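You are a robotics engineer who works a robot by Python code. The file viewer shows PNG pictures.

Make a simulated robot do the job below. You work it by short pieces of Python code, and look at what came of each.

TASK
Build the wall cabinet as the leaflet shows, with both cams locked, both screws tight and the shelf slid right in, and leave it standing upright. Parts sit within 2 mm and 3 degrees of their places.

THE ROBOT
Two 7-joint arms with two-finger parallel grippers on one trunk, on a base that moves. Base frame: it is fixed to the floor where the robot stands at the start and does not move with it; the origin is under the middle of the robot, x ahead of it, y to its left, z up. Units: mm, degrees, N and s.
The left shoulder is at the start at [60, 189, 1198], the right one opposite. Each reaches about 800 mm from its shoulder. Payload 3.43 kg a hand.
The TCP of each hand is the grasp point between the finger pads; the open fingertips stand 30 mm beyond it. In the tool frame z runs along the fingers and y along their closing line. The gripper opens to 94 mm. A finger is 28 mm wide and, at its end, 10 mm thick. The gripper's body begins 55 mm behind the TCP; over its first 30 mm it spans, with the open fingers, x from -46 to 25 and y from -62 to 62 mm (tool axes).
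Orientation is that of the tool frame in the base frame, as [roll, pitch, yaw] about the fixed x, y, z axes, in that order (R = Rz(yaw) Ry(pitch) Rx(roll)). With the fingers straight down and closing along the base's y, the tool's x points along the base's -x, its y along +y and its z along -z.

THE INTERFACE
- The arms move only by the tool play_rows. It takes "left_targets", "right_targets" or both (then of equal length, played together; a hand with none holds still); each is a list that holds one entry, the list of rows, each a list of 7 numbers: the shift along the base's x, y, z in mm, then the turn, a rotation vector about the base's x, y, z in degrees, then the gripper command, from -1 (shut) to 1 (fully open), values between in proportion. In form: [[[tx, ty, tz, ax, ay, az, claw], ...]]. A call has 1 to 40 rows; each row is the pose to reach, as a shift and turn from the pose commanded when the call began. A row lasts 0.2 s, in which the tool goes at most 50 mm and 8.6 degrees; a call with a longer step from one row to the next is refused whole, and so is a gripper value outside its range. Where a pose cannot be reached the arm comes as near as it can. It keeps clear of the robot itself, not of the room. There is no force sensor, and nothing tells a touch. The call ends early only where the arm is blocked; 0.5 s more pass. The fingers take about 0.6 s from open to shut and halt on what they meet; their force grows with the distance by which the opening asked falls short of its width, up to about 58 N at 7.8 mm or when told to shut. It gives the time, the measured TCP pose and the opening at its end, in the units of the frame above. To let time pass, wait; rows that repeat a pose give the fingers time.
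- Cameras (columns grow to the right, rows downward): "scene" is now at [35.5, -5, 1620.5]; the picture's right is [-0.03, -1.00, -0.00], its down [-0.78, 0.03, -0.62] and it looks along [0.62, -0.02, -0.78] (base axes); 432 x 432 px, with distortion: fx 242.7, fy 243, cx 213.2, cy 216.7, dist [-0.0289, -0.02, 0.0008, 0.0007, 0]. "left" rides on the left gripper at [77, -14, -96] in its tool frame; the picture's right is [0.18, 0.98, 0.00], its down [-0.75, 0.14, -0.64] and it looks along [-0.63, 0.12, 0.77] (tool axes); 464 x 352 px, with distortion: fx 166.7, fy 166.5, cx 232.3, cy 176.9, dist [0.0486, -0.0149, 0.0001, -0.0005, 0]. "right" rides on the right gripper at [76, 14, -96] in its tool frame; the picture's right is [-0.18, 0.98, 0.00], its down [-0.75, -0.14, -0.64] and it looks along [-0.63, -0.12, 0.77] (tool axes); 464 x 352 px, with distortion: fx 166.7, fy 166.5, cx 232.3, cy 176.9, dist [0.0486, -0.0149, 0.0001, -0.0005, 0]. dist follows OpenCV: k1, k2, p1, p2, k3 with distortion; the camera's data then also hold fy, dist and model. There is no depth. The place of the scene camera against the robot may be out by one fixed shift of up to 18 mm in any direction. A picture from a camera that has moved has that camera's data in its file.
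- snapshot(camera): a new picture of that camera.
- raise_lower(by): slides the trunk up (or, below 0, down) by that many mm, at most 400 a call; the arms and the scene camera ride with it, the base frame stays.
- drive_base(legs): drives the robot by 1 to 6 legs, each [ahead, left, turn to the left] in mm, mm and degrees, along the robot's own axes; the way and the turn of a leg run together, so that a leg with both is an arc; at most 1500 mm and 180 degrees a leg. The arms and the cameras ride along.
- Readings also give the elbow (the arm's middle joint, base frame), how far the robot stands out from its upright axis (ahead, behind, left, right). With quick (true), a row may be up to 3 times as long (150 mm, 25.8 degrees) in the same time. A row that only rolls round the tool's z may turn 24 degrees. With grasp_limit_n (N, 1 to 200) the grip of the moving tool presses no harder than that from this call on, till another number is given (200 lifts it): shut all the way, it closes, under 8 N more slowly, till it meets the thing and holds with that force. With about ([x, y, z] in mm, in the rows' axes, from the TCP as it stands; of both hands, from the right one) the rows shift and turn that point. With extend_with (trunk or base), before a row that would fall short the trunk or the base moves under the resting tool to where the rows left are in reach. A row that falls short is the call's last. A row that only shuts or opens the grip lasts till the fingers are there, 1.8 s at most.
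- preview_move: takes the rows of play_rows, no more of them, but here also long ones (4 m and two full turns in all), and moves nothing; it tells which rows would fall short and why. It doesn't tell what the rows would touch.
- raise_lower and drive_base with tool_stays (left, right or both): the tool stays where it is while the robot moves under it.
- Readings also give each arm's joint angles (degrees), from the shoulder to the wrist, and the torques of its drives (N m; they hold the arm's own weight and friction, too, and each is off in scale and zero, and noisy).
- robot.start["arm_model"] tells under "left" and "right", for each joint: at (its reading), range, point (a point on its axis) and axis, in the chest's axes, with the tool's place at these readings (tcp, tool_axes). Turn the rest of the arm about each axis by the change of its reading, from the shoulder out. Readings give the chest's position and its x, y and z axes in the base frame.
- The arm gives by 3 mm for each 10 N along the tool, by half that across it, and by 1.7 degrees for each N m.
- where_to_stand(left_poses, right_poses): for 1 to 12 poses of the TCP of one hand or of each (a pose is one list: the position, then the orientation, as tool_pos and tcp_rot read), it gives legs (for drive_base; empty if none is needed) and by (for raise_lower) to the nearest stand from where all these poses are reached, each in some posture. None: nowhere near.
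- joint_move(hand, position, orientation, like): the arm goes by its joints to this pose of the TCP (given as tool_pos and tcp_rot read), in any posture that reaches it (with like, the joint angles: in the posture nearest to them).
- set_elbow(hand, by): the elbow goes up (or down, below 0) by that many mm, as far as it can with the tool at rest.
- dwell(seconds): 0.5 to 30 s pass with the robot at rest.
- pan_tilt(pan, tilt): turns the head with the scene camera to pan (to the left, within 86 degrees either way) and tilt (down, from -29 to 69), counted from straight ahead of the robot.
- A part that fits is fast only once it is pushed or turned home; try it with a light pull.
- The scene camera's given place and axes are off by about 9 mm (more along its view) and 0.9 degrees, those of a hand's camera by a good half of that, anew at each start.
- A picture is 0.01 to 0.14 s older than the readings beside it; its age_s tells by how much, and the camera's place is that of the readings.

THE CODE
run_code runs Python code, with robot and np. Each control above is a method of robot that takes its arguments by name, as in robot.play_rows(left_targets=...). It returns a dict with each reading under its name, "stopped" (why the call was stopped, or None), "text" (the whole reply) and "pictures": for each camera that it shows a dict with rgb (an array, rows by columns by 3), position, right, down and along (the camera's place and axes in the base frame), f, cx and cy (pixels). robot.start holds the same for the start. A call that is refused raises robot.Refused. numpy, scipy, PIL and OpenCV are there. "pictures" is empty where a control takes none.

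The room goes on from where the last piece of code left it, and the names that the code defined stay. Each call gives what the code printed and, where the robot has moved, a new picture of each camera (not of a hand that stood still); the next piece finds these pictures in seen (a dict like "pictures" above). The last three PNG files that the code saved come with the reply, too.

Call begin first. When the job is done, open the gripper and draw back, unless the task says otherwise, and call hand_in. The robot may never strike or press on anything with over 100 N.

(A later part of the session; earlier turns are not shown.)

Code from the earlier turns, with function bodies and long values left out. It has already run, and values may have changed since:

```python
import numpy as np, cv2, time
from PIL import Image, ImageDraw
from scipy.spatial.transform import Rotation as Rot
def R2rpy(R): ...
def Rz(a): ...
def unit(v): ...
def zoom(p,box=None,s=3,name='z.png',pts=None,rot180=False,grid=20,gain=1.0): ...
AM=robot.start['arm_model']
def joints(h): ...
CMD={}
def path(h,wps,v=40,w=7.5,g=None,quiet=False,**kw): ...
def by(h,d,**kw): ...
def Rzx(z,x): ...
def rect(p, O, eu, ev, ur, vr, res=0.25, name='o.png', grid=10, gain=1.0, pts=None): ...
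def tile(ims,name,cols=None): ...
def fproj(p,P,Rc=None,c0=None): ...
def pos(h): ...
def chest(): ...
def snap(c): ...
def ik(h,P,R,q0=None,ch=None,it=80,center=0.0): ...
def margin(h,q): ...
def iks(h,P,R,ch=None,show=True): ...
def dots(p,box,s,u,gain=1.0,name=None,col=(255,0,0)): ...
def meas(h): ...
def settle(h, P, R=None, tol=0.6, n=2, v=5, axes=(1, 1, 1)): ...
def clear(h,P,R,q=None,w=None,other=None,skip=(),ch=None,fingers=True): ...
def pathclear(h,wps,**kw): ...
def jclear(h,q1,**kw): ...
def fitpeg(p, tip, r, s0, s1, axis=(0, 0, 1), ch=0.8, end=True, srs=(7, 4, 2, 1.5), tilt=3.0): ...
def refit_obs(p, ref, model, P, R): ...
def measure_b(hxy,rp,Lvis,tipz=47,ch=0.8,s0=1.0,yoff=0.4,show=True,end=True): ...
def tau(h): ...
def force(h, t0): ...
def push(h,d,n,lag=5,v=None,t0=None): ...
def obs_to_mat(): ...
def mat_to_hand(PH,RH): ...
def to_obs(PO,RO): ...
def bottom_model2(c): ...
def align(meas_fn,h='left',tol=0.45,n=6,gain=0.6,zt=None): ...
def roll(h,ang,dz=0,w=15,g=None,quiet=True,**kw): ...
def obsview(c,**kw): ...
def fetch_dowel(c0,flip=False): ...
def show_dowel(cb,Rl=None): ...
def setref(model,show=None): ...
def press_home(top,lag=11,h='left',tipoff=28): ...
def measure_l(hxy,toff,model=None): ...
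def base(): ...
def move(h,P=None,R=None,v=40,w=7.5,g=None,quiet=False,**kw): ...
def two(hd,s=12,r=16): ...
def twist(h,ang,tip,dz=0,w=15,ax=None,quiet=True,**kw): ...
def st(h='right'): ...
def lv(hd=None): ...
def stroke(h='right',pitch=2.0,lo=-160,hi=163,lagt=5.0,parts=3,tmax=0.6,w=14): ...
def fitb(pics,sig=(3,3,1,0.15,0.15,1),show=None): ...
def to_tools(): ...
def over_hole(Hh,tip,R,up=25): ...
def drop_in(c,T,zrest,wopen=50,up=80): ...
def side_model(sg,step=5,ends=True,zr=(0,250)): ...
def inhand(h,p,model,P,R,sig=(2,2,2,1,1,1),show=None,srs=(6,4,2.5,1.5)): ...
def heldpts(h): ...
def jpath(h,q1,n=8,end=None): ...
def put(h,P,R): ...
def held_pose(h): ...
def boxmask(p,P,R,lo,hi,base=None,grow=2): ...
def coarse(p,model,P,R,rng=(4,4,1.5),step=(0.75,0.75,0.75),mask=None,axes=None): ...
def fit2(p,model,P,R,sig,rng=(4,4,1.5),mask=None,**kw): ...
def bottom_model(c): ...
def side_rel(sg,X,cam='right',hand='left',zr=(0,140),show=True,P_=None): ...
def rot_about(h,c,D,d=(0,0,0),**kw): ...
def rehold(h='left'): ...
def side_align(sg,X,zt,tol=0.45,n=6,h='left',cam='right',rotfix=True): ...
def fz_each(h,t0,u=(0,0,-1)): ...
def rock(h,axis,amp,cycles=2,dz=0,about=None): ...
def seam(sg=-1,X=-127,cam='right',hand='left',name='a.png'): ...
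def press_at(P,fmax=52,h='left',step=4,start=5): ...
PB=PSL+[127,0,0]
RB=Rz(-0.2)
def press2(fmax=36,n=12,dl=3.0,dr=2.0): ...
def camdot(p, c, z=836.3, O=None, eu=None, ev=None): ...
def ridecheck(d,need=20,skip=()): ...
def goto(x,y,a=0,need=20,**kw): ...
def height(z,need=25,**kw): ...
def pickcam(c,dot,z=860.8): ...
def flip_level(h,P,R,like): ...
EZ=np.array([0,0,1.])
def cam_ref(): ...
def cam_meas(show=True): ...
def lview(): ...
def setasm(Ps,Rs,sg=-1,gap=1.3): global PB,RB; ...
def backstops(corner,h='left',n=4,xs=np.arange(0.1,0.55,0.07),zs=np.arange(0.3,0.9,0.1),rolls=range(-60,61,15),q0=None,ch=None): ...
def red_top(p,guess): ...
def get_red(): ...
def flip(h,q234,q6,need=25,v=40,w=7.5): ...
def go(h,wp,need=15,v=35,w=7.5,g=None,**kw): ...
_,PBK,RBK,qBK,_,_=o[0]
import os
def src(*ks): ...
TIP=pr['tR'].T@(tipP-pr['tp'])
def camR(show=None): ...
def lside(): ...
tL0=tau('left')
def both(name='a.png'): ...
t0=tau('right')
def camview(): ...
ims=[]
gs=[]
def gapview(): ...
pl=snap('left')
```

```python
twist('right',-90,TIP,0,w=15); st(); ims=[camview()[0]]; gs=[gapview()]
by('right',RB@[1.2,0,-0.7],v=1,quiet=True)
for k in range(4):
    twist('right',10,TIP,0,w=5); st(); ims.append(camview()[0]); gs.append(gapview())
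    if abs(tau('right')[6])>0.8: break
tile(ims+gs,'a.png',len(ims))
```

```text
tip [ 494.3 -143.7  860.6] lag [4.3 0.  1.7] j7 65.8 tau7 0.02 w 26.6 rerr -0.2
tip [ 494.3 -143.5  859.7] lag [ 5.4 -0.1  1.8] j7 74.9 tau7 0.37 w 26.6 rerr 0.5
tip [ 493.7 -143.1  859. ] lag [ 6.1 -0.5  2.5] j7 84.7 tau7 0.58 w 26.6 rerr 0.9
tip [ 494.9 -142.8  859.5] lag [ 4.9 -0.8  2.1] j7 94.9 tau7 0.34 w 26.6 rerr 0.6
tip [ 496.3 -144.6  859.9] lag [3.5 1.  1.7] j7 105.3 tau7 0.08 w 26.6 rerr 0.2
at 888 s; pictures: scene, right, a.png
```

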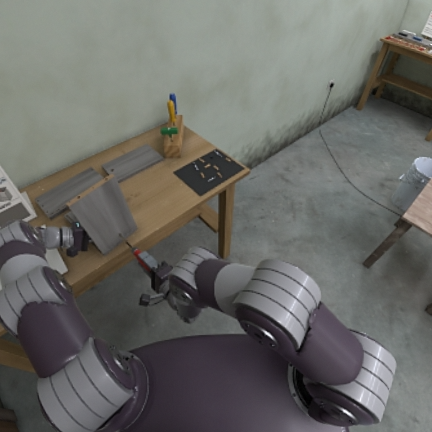

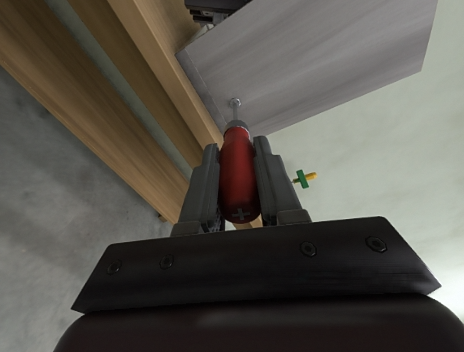

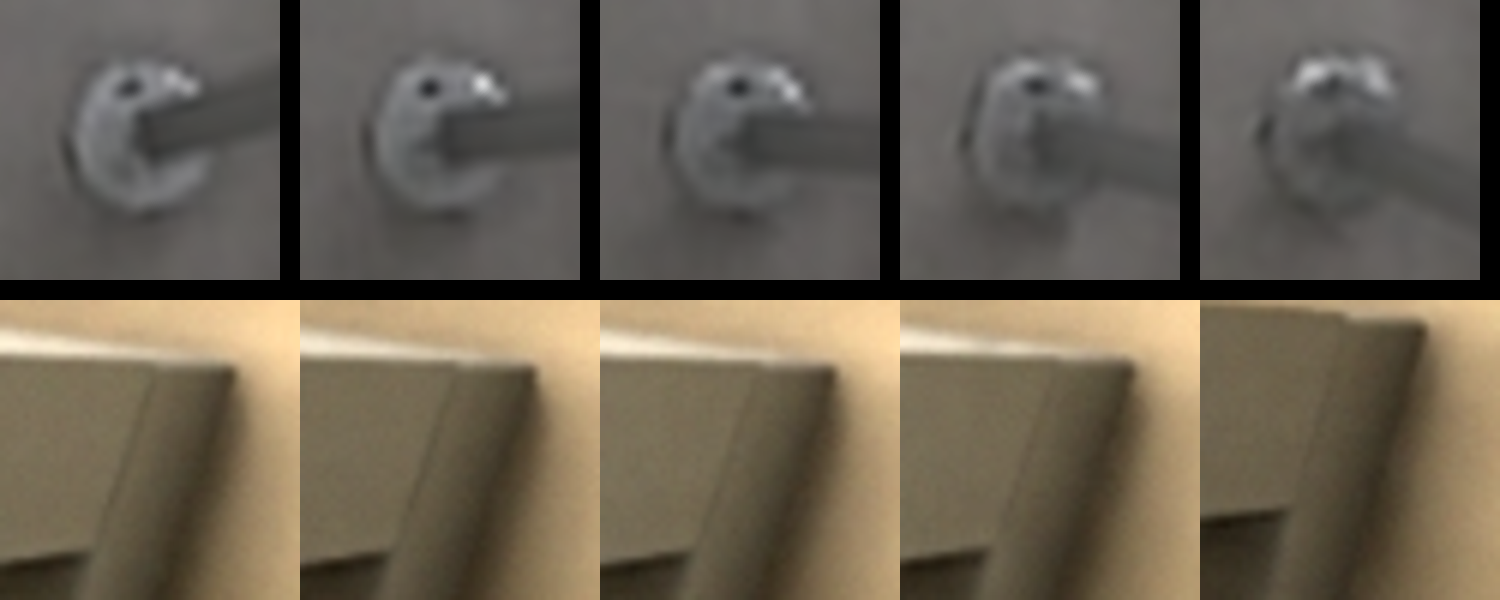

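```python
pl=snap('left'); pr=snap('right'); print(pl['tp']-PBK, force('left',tL0), CMD['left'][0]-pl['tp'])
P2,R2,i2=fit2(pr,side_model(-1,3,zr=(-1,250)),PB+RB@[-127,0,0],RB,(3,3,0.5,0.1,0.1,3),(4.5,4.5,1.5)); print(RB.T@(P2-PB),R2rpy(R2),i2)
M=side_model(-1,3)(R2.T@(pr['position']-P2))[0]
tile([zoom(pl,None,2,None,gain=1.3),dots(pr,(150,0,464,200),3,fproj(pr,M@R2.T+P2),1.3)],'a.png')
```

```text
[ 2.08  0.5  -0.4 ] [ -8.94   0.08 -19.42] [-4.17 -1.12 -8.74]
[-125.1    -3.08   -1.88] [-0.01 -0.03  9.42] {'n': 171, 'inl': 154, 'med': 0.1, 'sd': array([0.37, 0.1 , 0.12, 0.05, 0.08, 0.27])}
at 888 s; pictures: a.png
```

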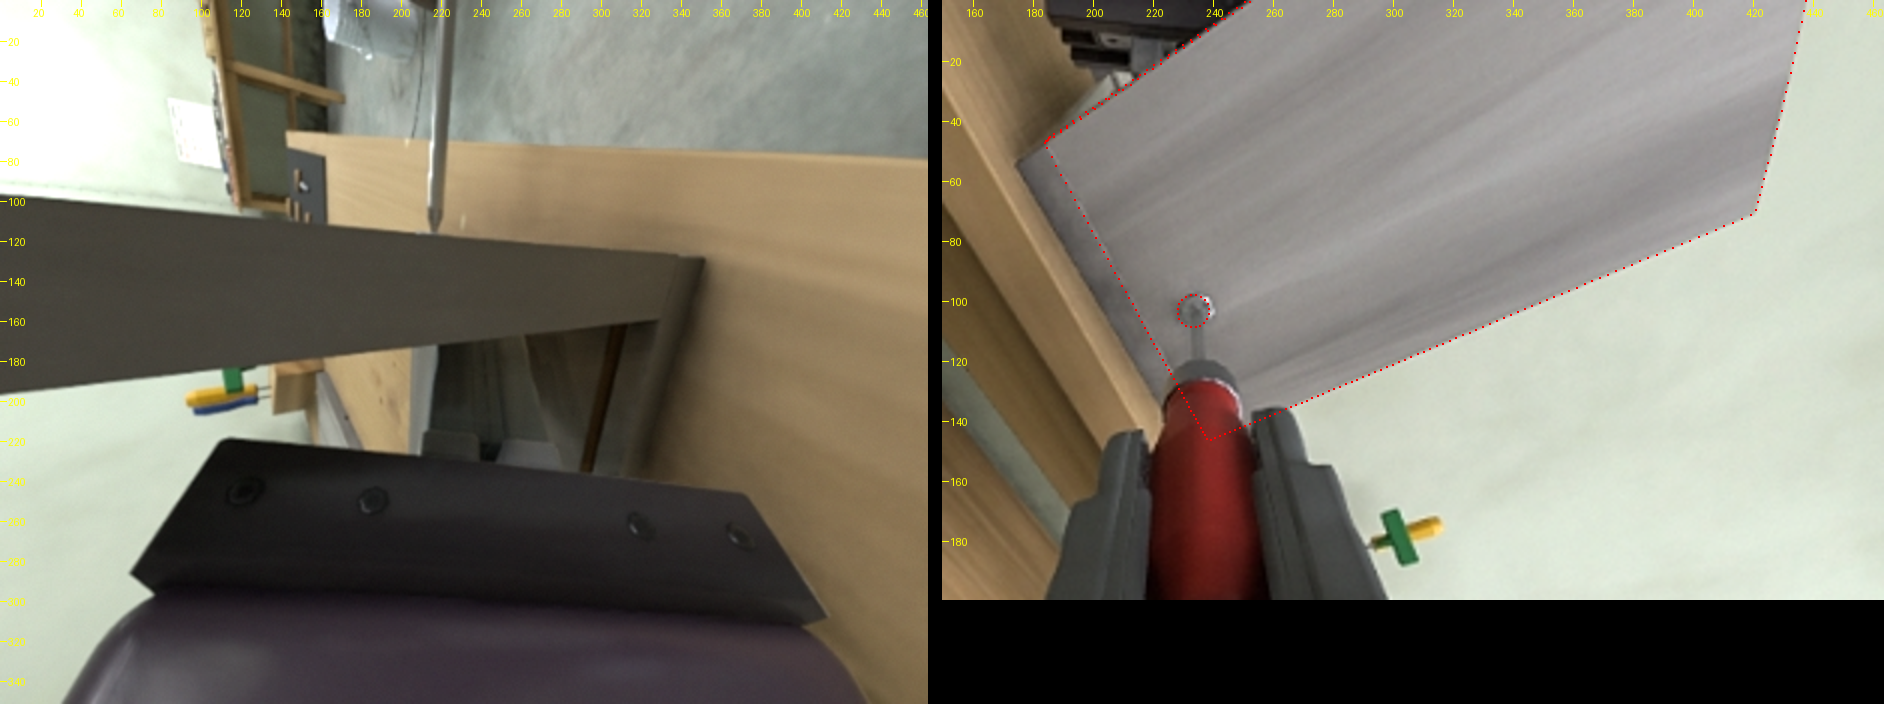

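```python
by('right',RB@[-16,0,0],v=4,quiet=True)
twist('right',-joints('right')[6]+20,TIP,0,w=15)
by('left',[3,0,9+3],v=3,quiet=True)
pr=snap('right')
P2,R2,i2=fit2(pr,side_model(-1,3,zr=(-1,250)),P2,R2,(3,3,1.5,0.1,0.1,3),(4.5,4.5,1.5)); print(P2,R2rpy(R2),i2)
setasm(P2,R2,gap=0)
CF=P2+R2@[-8.5,-5,24]; c,T,pr=camR()
rect(pr,c,-RB[:,1],EZ,(-14,14),(-14,14),0.05,'a.png',0); print(c,CF)
```

```text
[ 501.53 -138.18  836.43] [ 0.02 -0.01  8.28] {'n': 244, 'inl': 179, 'med': 0.18, 'sd': array([0.38, 0.13, 0.1 , 0.05, 0.09, 0.39])}
PB [ 627.21 -119.9   836.5 ] 8.275005571468617
cam-CF [ 0.   -0.76 -0.42] 6.92 cam-tip [ 9.63 -0.48 -0.68] dot 118.00000000000001
[ 493.94 -145.11  860.01] [ 493.83 -144.36  860.43]
at 893 s; pictures: scene, right, left, a.png
```

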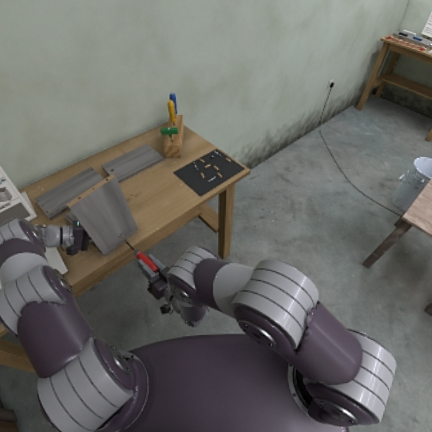

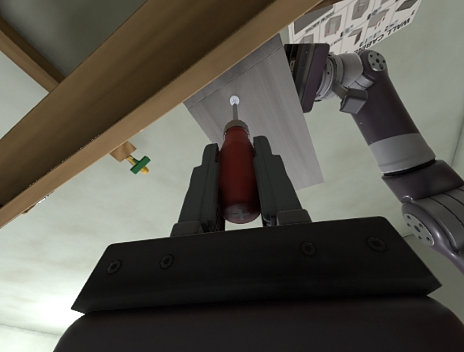

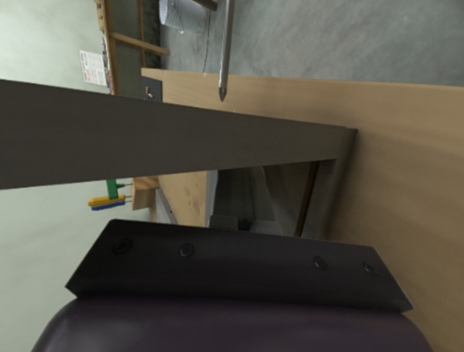

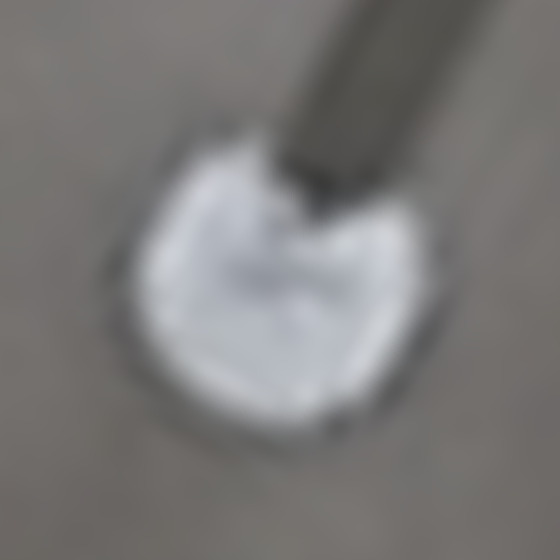

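```python
RB0=Rz(5.15); PB0=np.array([626.43,-123.79,836.5]); BKc=RB0.T@(PBK-PB0); BKR=RB0.T@RBK
PBK=PB+RB@(BKc+[0,-4,0]); RBK=RB@BKR
print(clear('left',PBK,RBK,None,0,False,fingers=False))
move('left',PBK+[3,0,4],RBK,v=4,quiet=True); print(settle('left',PBK+[3,0,4]))
# realign the driver to the new axis
P,R=CMD['right']; D=Rot.align_vectors([RB[:,0]],[unit(R@TIP)])[0].as_matrix(); Tc=P+R@TIP
rot_about('right',Tc,D,v=5,quiet=True)
by('left',[-4,0,0],v=2,quiet=True); tL0=tau('left'); push('left',[0,0,-3],5,lag=9.5,t0=tL0)
CF=c.copy(); c,T,pr=camR(); pl=snap('left'); 
tile([zoom(pl,(195,80,245,130),10,None,gain=1.2),rect(pr,c,-RB[:,1],EZ,(-14,14),(-14,14),0.06,None,0)],'a.png')
```

```text
(5.7, 'bottom')
[ 0.12 -1.16  0.07]
cmd 3.0 went 1.2 lag 0.4 pos [ 528.1 -111.5  861.6] F [ 5. -1. -3.] w 0.0
cmd 6.0 went 1.5 lag 3.1 pos [ 528.7 -111.   861.3] F [  6.   1. -10.] w 0.0
cmd 9.0 went 2.0 lag 5.6 pos [ 528.9 -111.4  860.8] F [  8.   1. -17.] w 0.0
cmd 12.0 went 2.5 lag 8.1 pos [ 527.9 -110.7  860.3] F [  8.   2. -21.] w 0.0
cmd 15.0 went 3.2 lag 10.4 pos [ 528.8 -110.   859.6] F [  6.   4. -29.] w 0.0
cam-CF [ 0.   -1.11  0.55] 6.97 cam-tip [12.71 -2.44 -1.05] dot 90.0
at 900 s; pictures: scene, right, left, a.png
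```

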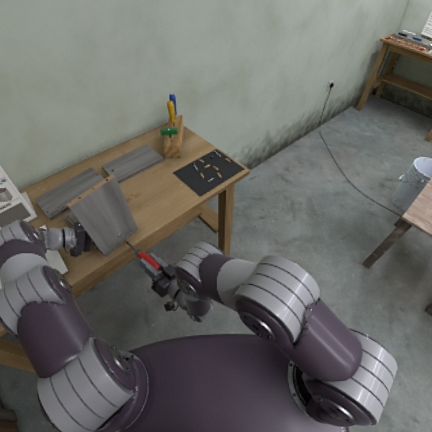

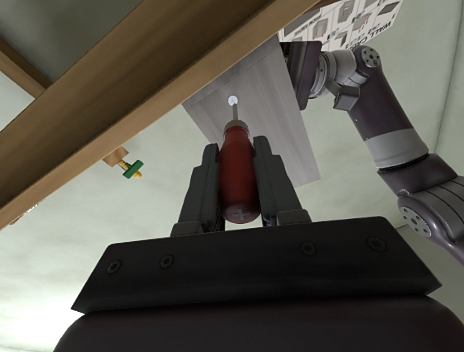

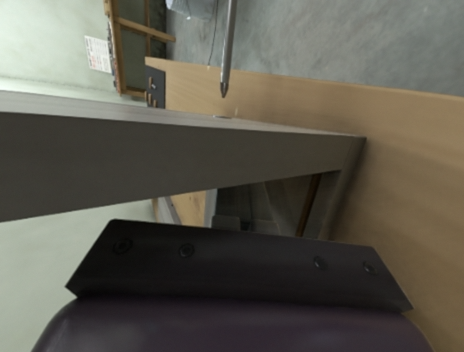

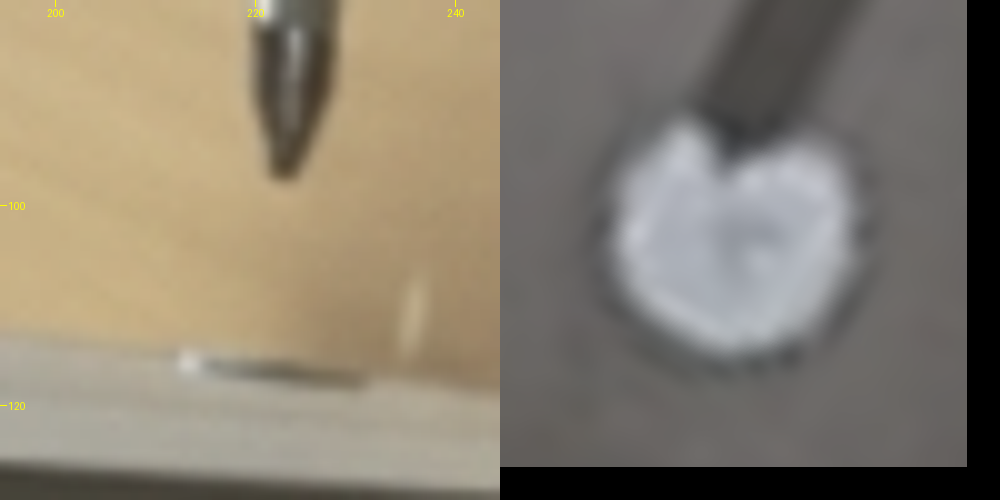

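```python
twist('right',50,TIP,0,w=15)
by('right',RB@[10.5,-1.6,0],v=4,quiet=True)
def both(name='a.png'):
    pl=snap('left'); c,T,pr=camR()
    tile([zoom(pl,(195,90,245,130),10,None,gain=1.2),rect(pr,c,-RB[:,1],EZ,(-14,14),(-14,14),0.07,None,0)],name); return pl,pr
pl,pr=both()
```

```text
cam-CF [ 0.   -0.68 -0.33] 6.83 cam-tip [ 0.54 -0.14 -2.7 ] dot 158.0
at 903 s; pictures: scene, right, a.png
```

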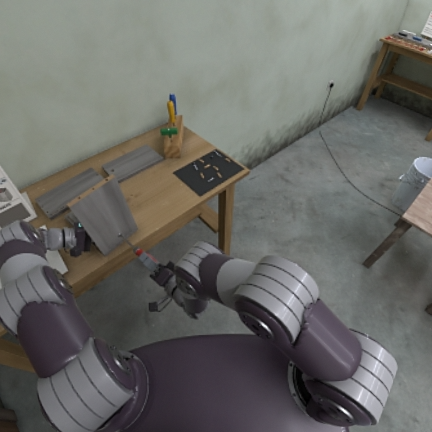

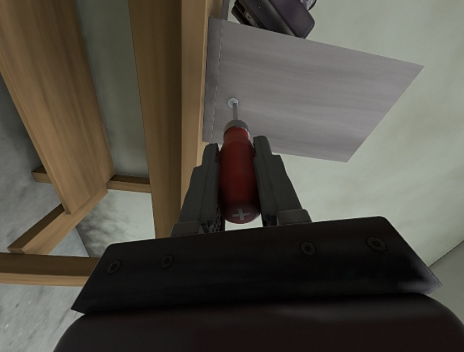

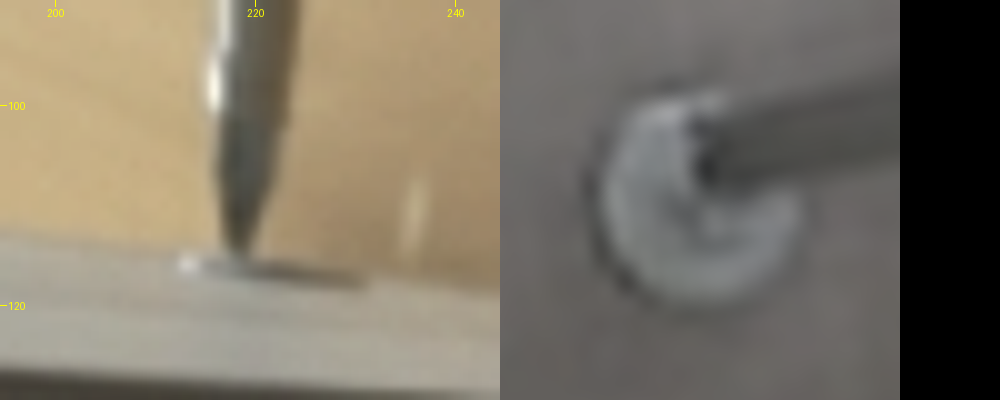

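```python
by('right',RB@[-2.0,0,-2.0],v=1,quiet=True); pl,pr=both()
```

```text
cam-CF [ 0.   -0.47 -0.78] 6.96 cam-tip [ 1.58  0.2  -0.03] dot 88.0
at 904 s; pictures: scene, a.png
```

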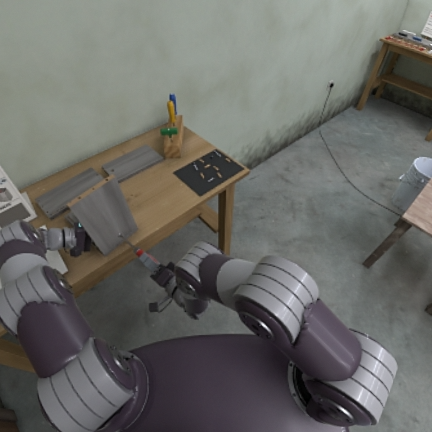

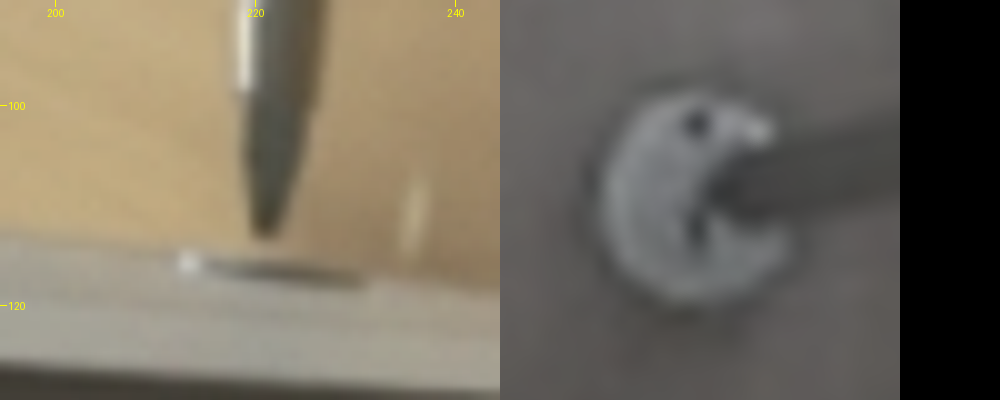

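```python
t0=tau('right'); push('right',RB@[1.5,0,0],6,lag=3,t0=t0); st(); ims=[]
for k in range(9):
    twist('right',7,TIP,0,w=4); 
    P,R=meas('right'); lag=((CMD['right'][0]+CMD['right'][1]@TIP)-(P+R@TIP))@R[:,2]
    st(); 
    if k%2==0: ims.append(camview()[0])
    if abs(tau('right')[6])>0.3: break
    if lag<4: by('right',RB@[1.0,0,0],quiet=True)
pl,pr=both('b.png'); tile(ims,'a.png')
```

```text
cmd 1.5 went 0.8 lag 0.8 pos [ 336.4 -168.4  859.7] F [ 1. -2. -2.] w 26.6
cmd 3.0 went 2.1 lag 1.0 pos [ 337.6 -167.7  859.2] F [ 3. -1. -4.] w 26.6
cmd 4.5 went 3.5 lag 1.1 pos [ 338.9 -167.1  858.7] F [ 5. -3. -6.] w 26.6
cmd 6.0 went 3.1 lag 3.1 pos [ 338.6 -167.7  858.5] F [ 5. -3.  0.] w 26.6
tip [ 495.4 -145.   859.9] lag [ 3.   0.4 -0.3] j7 70.2 tau7 0.08 w 26.6 rerr 0.0
tip [ 495.1 -144.8  860.1] lag [ 3.3  0.3 -0.5] j7 76.9 tau7 0.08 w 26.6 rerr 0.1
tip [ 498.1 -144.4  859. ] lag [1.3 0.  0.5] j7 83.7 tau7 0.54 w 26.6 rerr 0.4
cam-CF [ 0.    0.12 -0.55] 7.26 cam-tip [-4.2   0.01  0.42] dot 82.0
at 908 s; pictures: scene, right, b.png, a.png
```

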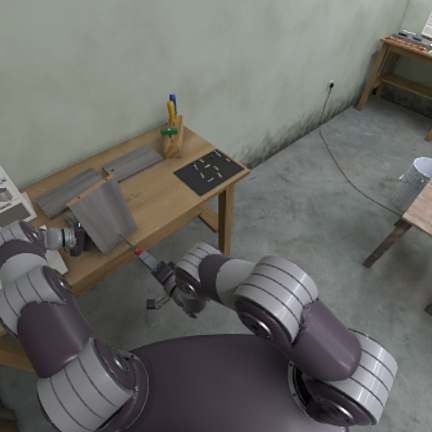

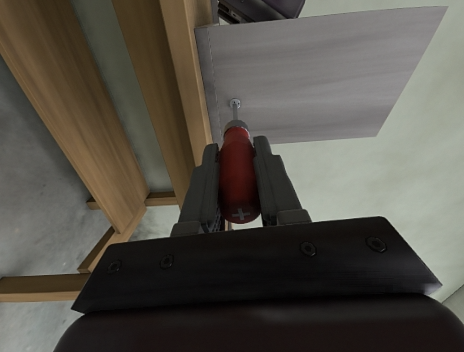

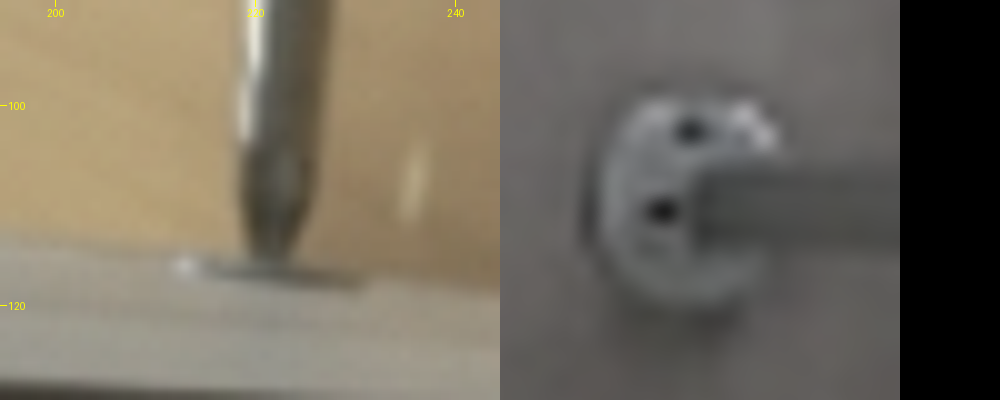

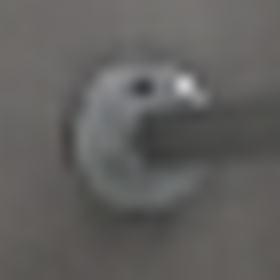

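```python
push('right',RB@[1.5,0,0],4,lag=5.5,t0=t0); ims=[camview()[0]]
for k in range(4):
    twist('right',3,TIP,0,w=2); st(); ims.append(camview()[0])
    if abs(tau('right')[6])>0.8: break
tile(ims,'a.png')
```

```text
cmd 1.5 went 0.1 lag 2.7 pos [ 341.4 -167.6  858. ] F [ 8. -2. -2.] w 26.6
cmd 3.0 went 1.4 lag 2.9 pos [ 342.6 -166.8  858.3] F [11. -1. -4.] w 26.6
cmd 4.5 went 1.5 lag 4.3 pos [ 342.8 -166.9  858.5] F [ 9. -2. -1.] w 26.6
cmd 6.0 went 2.4 lag 5.0 pos [ 343.6 -167.1  857.8] F [11. -3.  3.] w 26.6
tip [ 501.  -144.6  860.4] lag [ 4.3  1.1 -0.8] j7 87.0 tau7 0.25 w 26.6 rerr 0.0
tip [ 502.1 -145.6  859.5] lag [3.3 2.1 0.1] j7 89.4 tau7 0.68 w 26.7 rerr 0.7
tip [ 503.2 -146.1  859.8] lag [ 2.2  2.6 -0.2] j7 92.6 tau7 0.12 w 26.7 rerr 0.4
tip [ 502.9 -146.4  860.2] lag [ 2.5  2.8 -0.6] j7 95.3 tau7 0.62 w 26.7 rerr 0.7
at 914 s; pictures: scene, right, left, a.png
```

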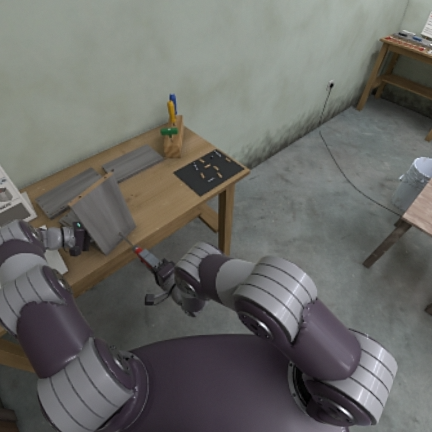

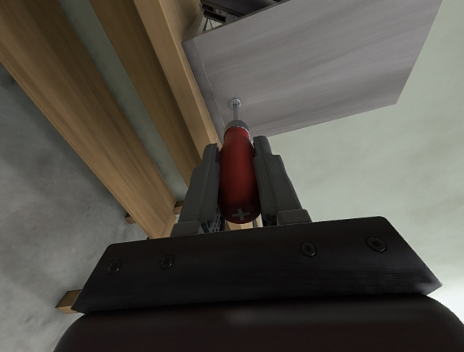

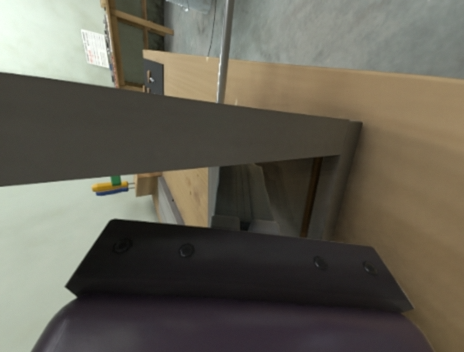

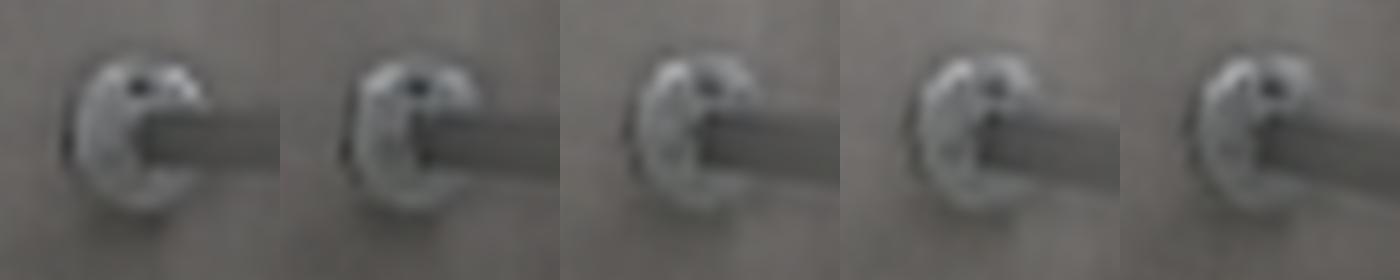

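```python
by('right',RB@[-25,0,0],v=5,quiet=True)
by('left',[3,0,14],v=3,quiet=True)
pr=snap('right')
P2,R2,i2=fit2(pr,side_model(-1,3,zr=(-1,250)),PB+RB@[-123,-1,0],Rz(5)@RB,(3,3,1.5,0.1,0.1,4),(4.5,4.5,1.5)); print(P2,R2rpy(R2),i2)
M=side_model(-1,3)(R2.T@(pr['position']-P2))[0]; dots(pr,(150,0,464,200),3,fproj(pr,M@R2.T+P2),1.3,'a.png')
pp=sorted(os.listdir('pics')); print(len(pp),pp[:10],pp[-5:])
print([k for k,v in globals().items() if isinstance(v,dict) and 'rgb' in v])
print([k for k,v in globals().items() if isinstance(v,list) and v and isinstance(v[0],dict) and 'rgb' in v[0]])
```

```text
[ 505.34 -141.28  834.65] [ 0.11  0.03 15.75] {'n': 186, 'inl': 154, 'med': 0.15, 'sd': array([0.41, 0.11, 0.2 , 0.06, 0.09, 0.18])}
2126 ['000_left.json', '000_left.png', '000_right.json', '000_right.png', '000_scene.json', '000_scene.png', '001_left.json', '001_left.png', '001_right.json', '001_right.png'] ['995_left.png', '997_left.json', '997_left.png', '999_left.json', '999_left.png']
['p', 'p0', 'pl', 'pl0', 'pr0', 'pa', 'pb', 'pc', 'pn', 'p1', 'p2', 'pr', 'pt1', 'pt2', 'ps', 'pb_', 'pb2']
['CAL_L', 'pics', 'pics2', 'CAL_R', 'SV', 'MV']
at 919 s; pictures: scene, right, left, a.png
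```

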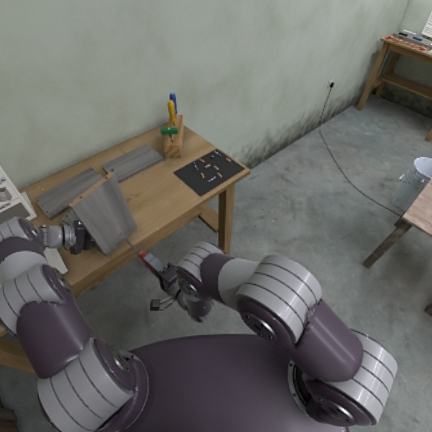

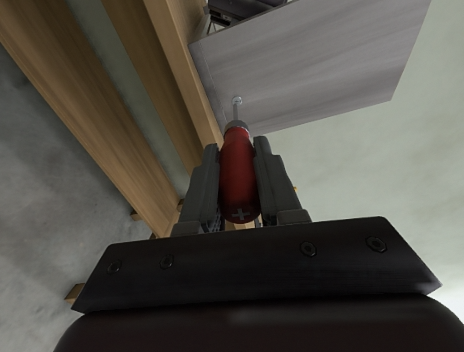

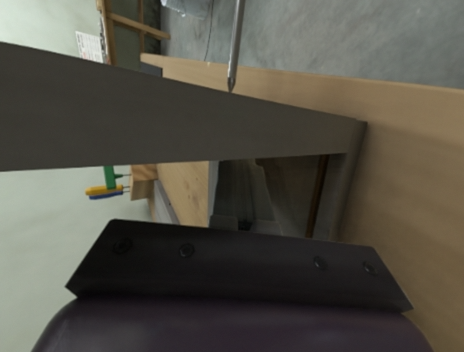

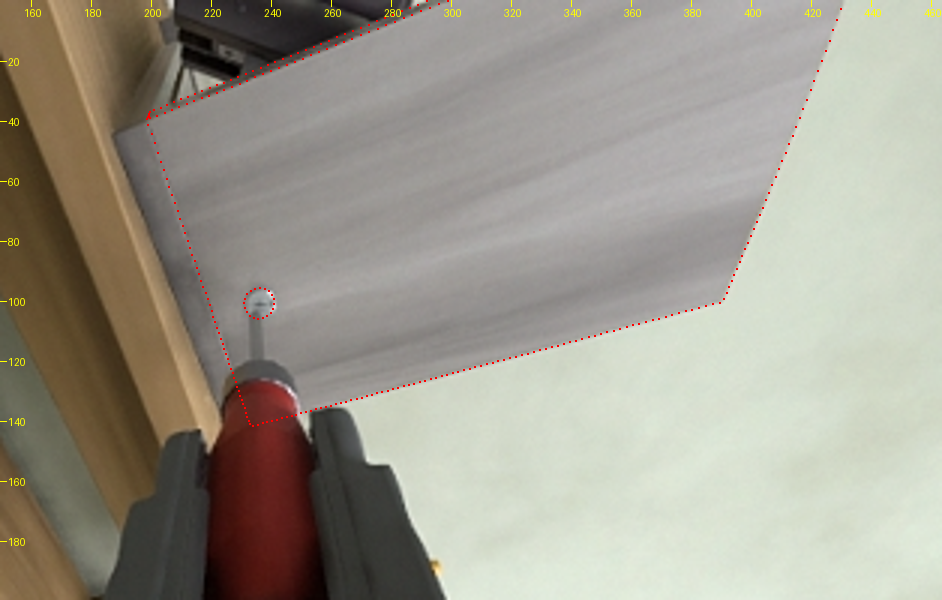

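```python
setasm(P2,R2,gap=0)
L=[f for f in pp if f.endswith('.png') and len(f.split('_')[0])==3 and int(f.split('_')[0])<70 and 'scene' not in f]
ims=[]
for f in L[:60]:
    I=Image.open('pics/'+f).convert('RGB').resize((186,141)); ImageDraw.Draw(I).text((2,2),f,fill=(255,0,0)); ims.append(I)
tile(ims,'a.png',10)
```

```text
PB [ 627.57 -106.8   836.5 ] 15.753794679736682
at 919 s; pictures: a.png
```

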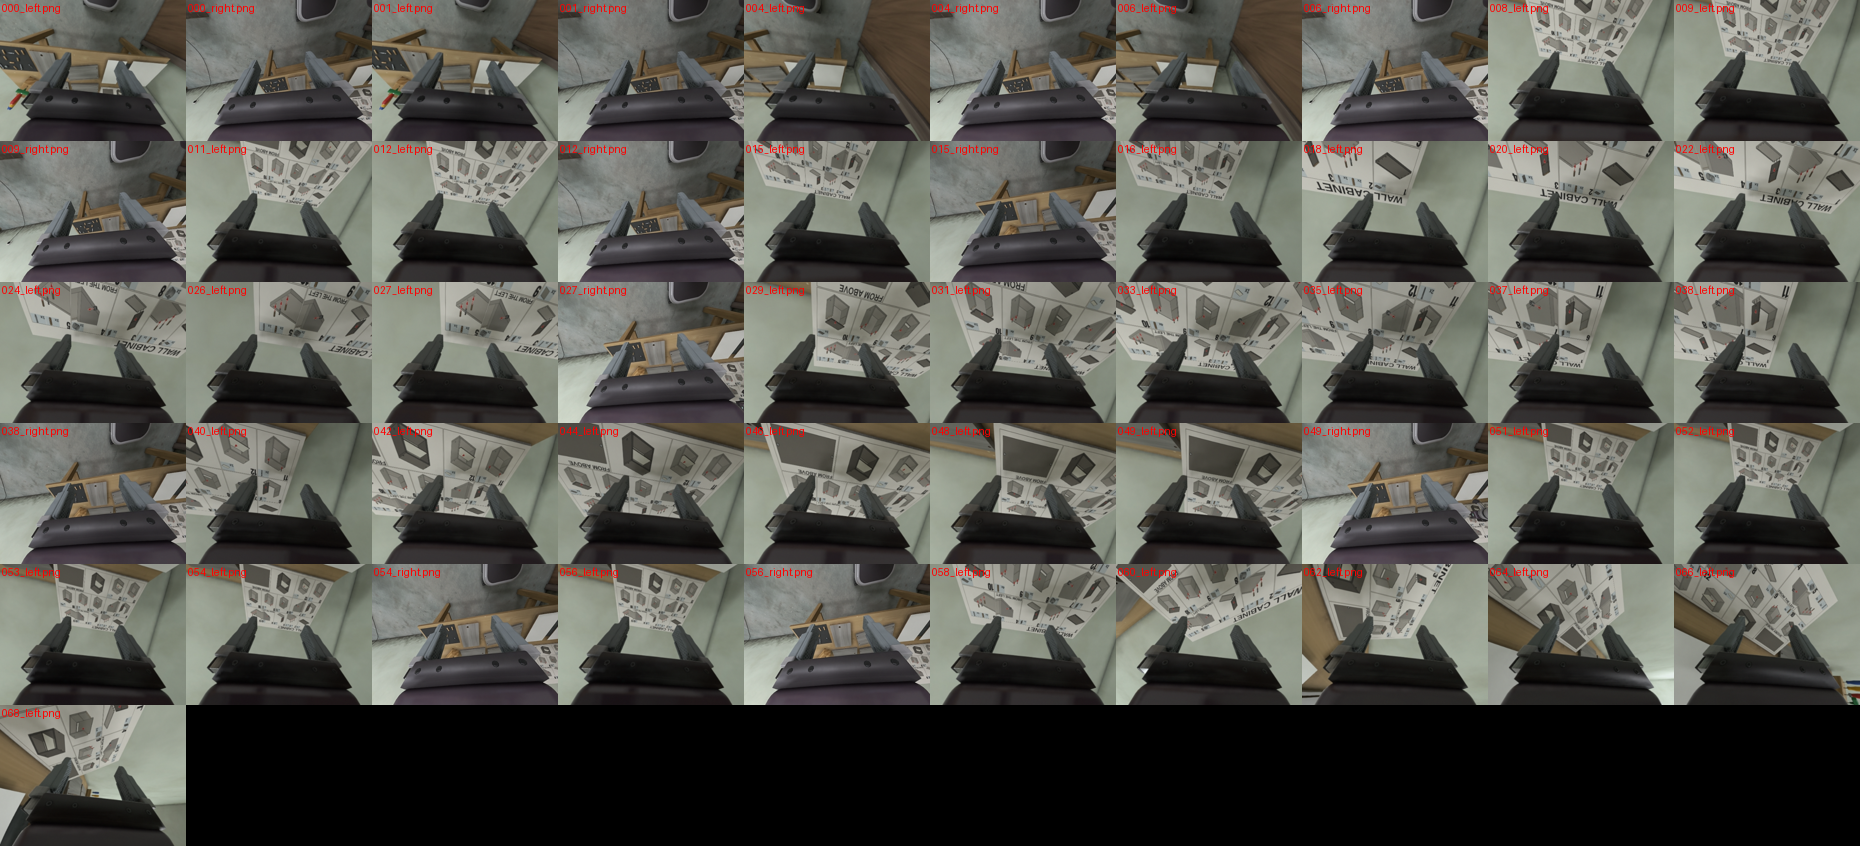

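```python
def lf(f,box=(0,0,464,200),s=3): 
    I=Image.open('pics/'+f).convert('RGB').crop(box); return I.resize((I.width*s,I.height*s),Image.BICUBIC).rotate(180)
tile([lf('024_left.png',(60,0,464,170),4),lf('035_left.png',(30,0,434,170),4)],'a.png',1)
tile([lf('031_left.png',(30,0,434,170),4),lf('042_left.png',(30,0,434,170),4)],'b.png',1)
```

```text
at 919 s; pictures: a.png, b.png
```

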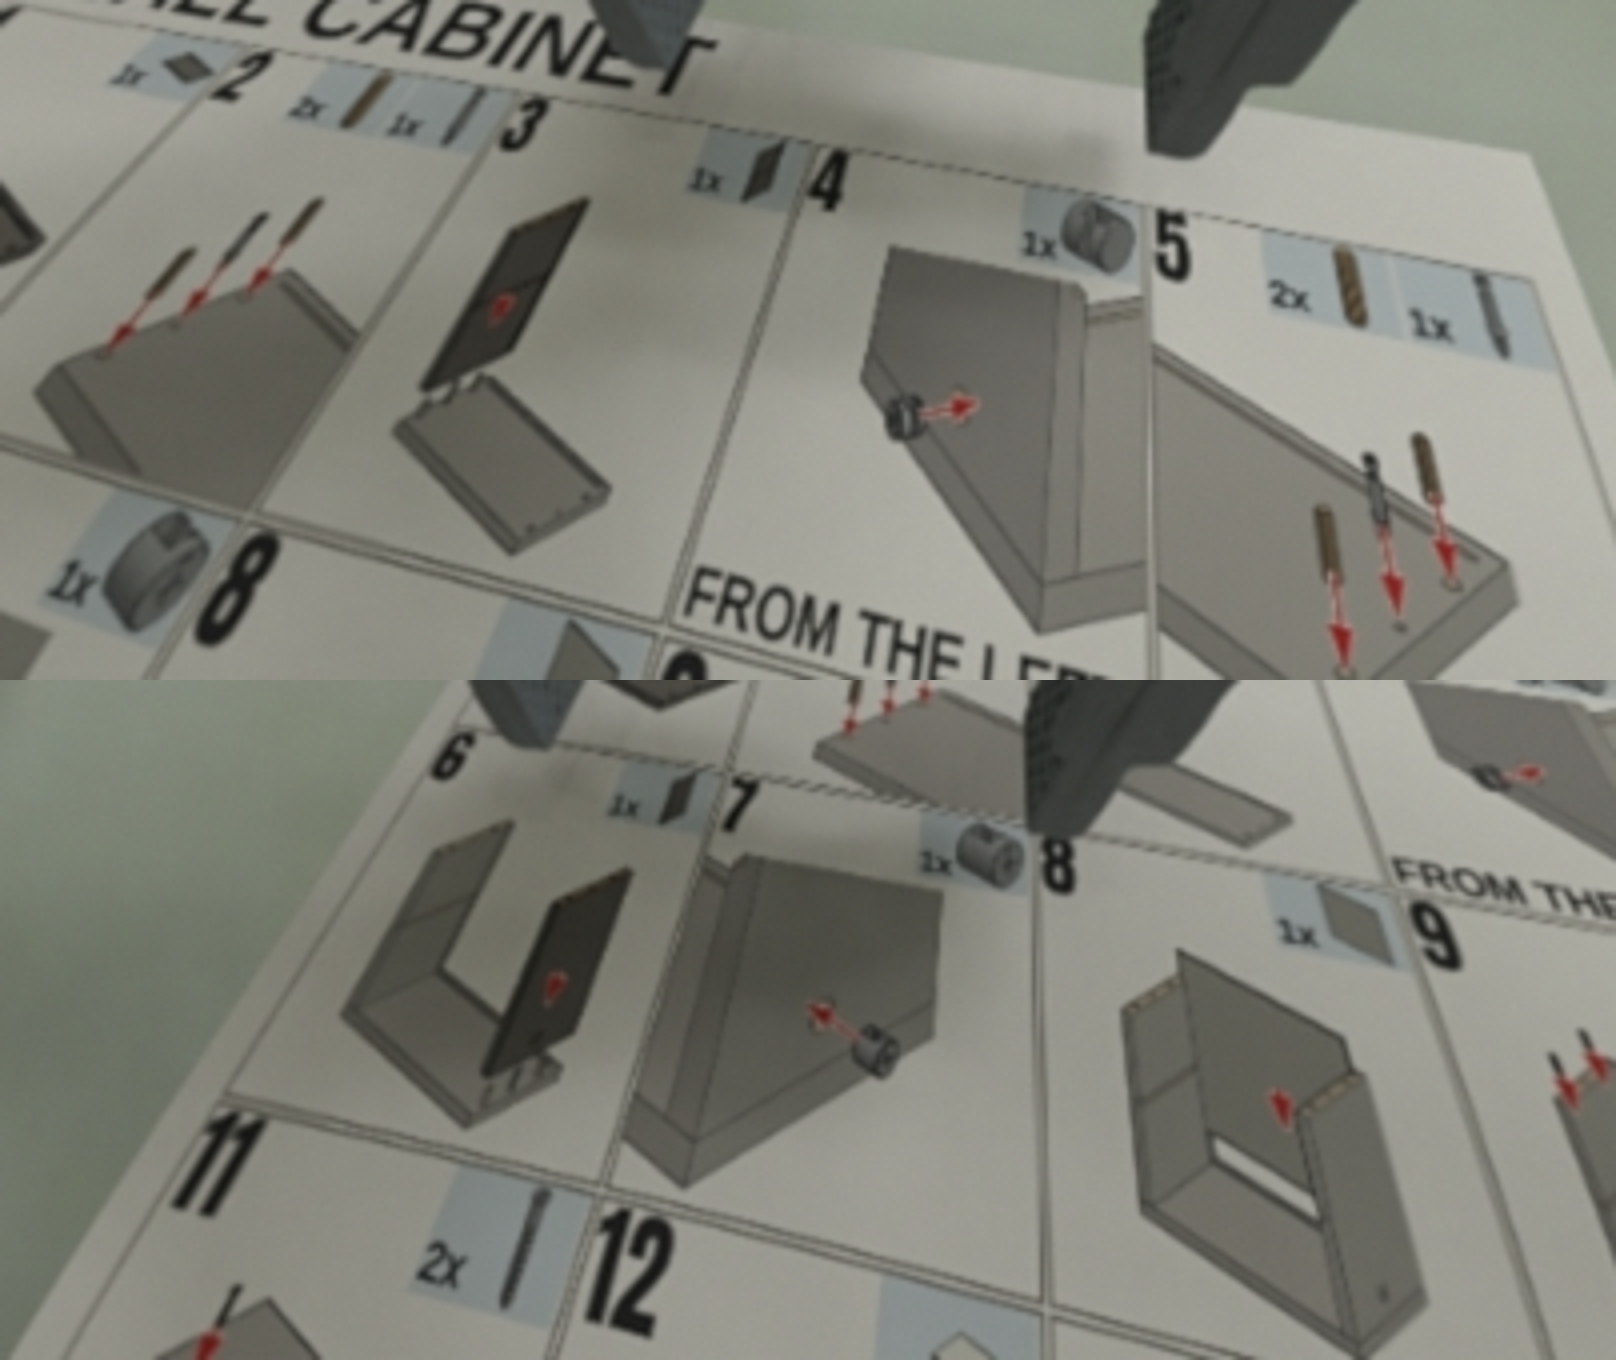

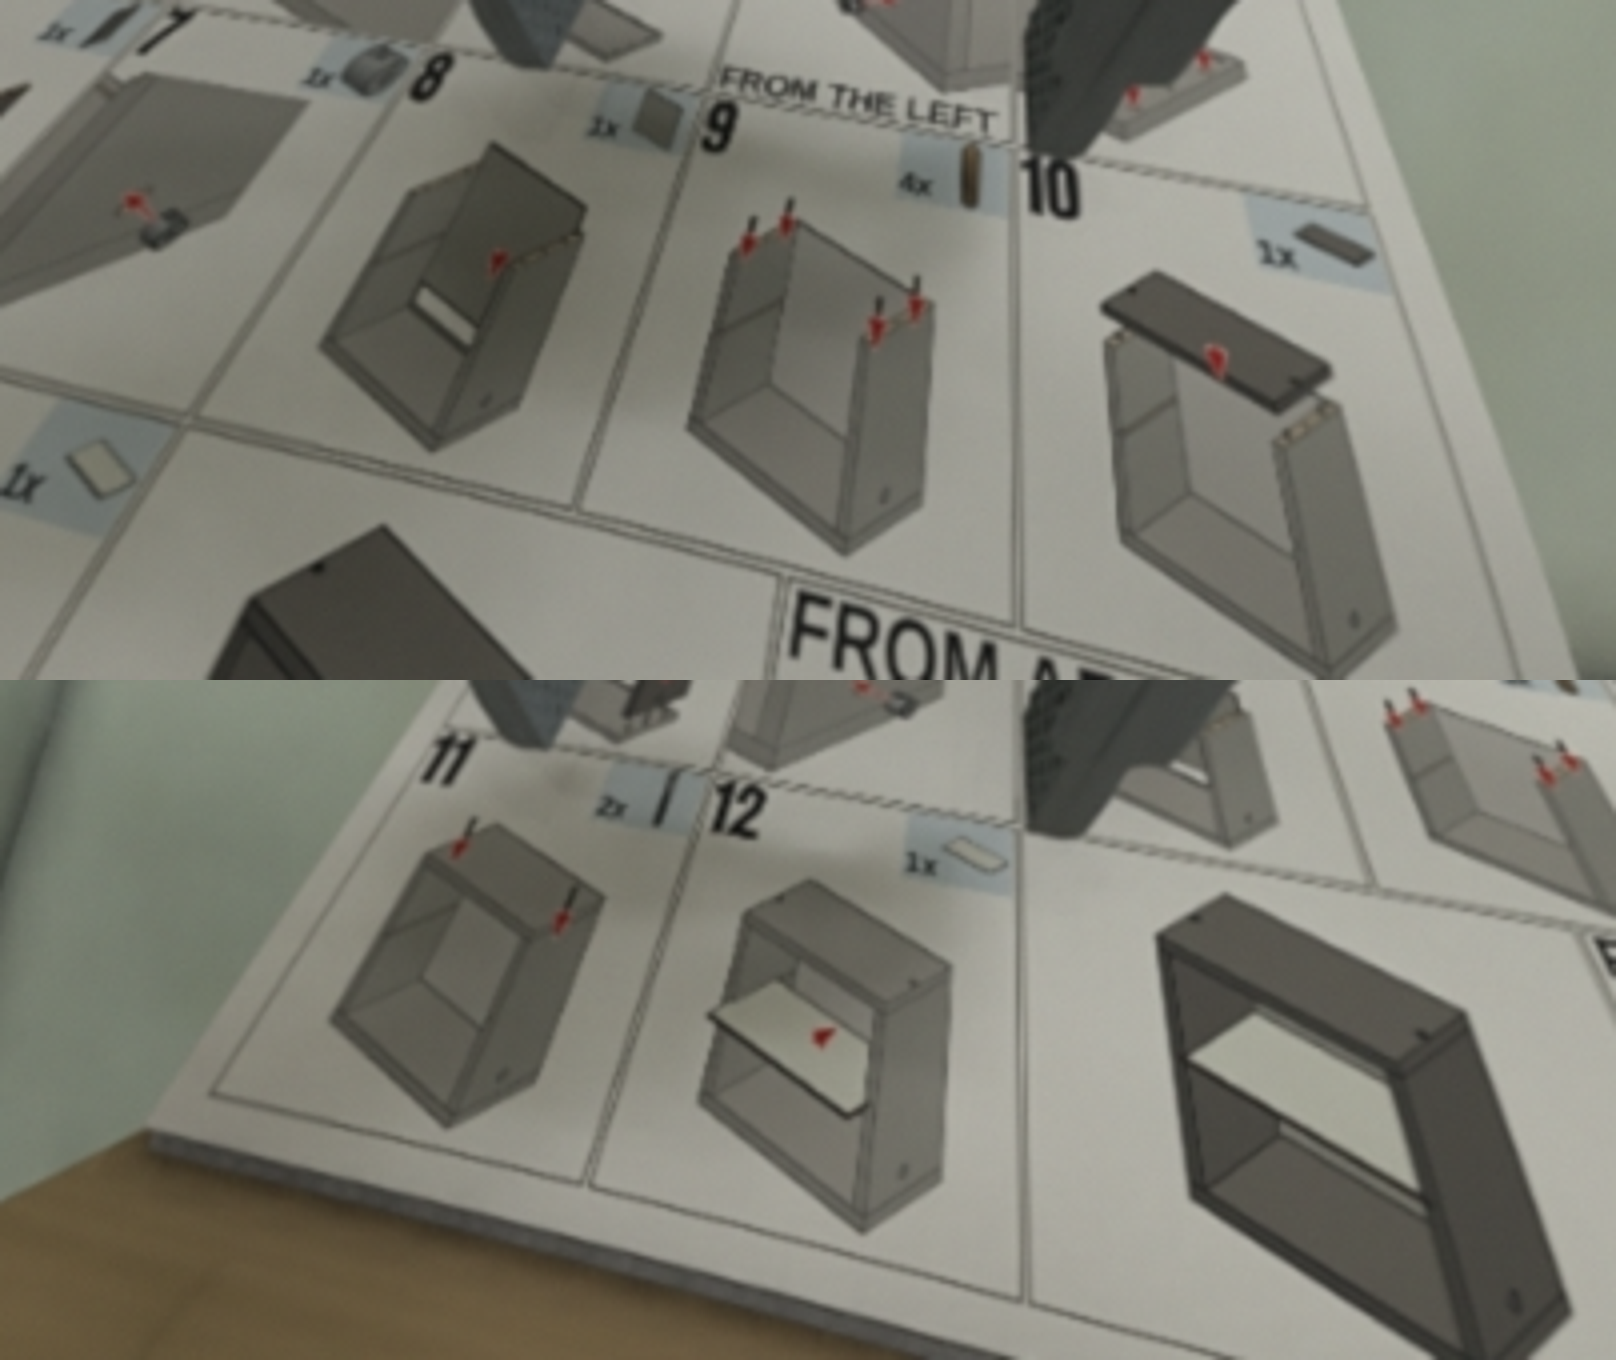

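```python
def edgegrip(X,sy,p,Yd=38,Z=42):
    # hand comes from the cabinet's sy*Y side, pitched down by p, camera above
    z=RB@[0,-sy*np.cos(np.radians(p)),-np.sin(np.radians(p))]; return PB+RB@[X,sy*Yd,Z],Rzx(z,EZ)
for p_,Yd,Z in ((10,36,45),(15,38,42),(20,45,42),(25,55,42)):
    P,R=edgegrip(-127,1,p_,Yd,Z); q,a,b=ik('left',P,R); print(p_,q.round(),round(a,1),round(margin('left',q)),clear('left',P,R,q,40,fingers=False))
print(joints('left'),pos('left'))
```

```text
10 [ 45.  76.   0. 107. -75. -81. 171.] 31.5 1 (9.1, 'white')
15 [ 45.  73.   1. 108. -74. -76. 171.] 27.8 1 (4.5, 'white')
20 [ 45.  70.   2. 110. -73. -71. 171.] 23.4 1 (8.2, 'sL')
25 [ 46.  67.   1. 112. -74. -66. 171.] 25.6 1 (6.9, 'sL')
[  41.2   77.     7.7   56.7 -120.   -75.2  136.8] [ 532.99 -111.78  861.5 ]
at 919 s; pictures: none, as the robot has not moved
```

```python
print(AM['left']['range']); print(base(),chest()[0])
for p_,Yd,Z in ((10,38,48),(20,48,45)):
    P,R=edgegrip(-127,1,p_,Yd,Z); print(p_,P.round()); 
    for q in iks('left',P,R): print('      ',clear('left',P,R,q,40,fingers=False))
```

```text
[[-129.0, 129.0], [-18.0, 155.0], [-26.0, 95.0], [2.0, 147.0], [-164.0, 164.0], [-115.0, 55.0], [-172.0, 172.0]]
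[-105.42  -65.66  -39.3 ] [-104.48  -64.04 1141.9 ]
10 [ 495. -105.  884.]
   [  46.   45.   68.   43.  -86.  -77. -157.] margin 15 zmin 908
       (7.2, 'white')
20 [492. -95. 882.]
   [  46.   40.   65.   52.  -90.  -68. -156.] margin 16 zmin 928
       (10.3, 'white')
at 919 s; pictures: none, as the robot has not moved
```

```python
P0=CMD['left'][0].copy(); Rl=CMD['left'][1]
wp=[(P0+[0,0,8],Rl),(P0+[-6,40,26],Rl),(P0+[-25,110,70],Rl),([480,60,1000],Rl)]
print(pathclear('left',wp,fingers=False),pathclear('left',wp))
path('left',wp,v=25,quiet=True)
PG,RG=edgegrip(-127,1,17,44,45)
Rm_=Rzx(RG[:,2],Rl[:,0]); move('left',None,Rm_); 
ang=np.degrees(Rot.from_matrix(Rm_.T@RG).as_rotvec())[2]; print(ang,joints('left'))
```

```text
((3.4, 'bottom'), 'ikerr', 0.0, 'margin', 26, array([  61.,   54.,    9.,   74., -135.,  -89.,  132.])) ((-0.7, 'sL'), 'ikerr', 0.0, 'margin', 26, array([  61.,   54.,    9.,   74., -135.,  -89.,  132.]))
t=922.4 left: pos [ 479.4   59.6 1000.3] err [-0.6 -0.4  0.3] rerr [ 0.3 -0.1  0.2] w 0.0 q [  68.   45.   19.   90. -109.  -80.  115.] 
-90.16087061226266 [  68.2   45.2   18.8   90.5 -109.1  -79.8  114.8]
at 922 s; pictures: scene, left
```

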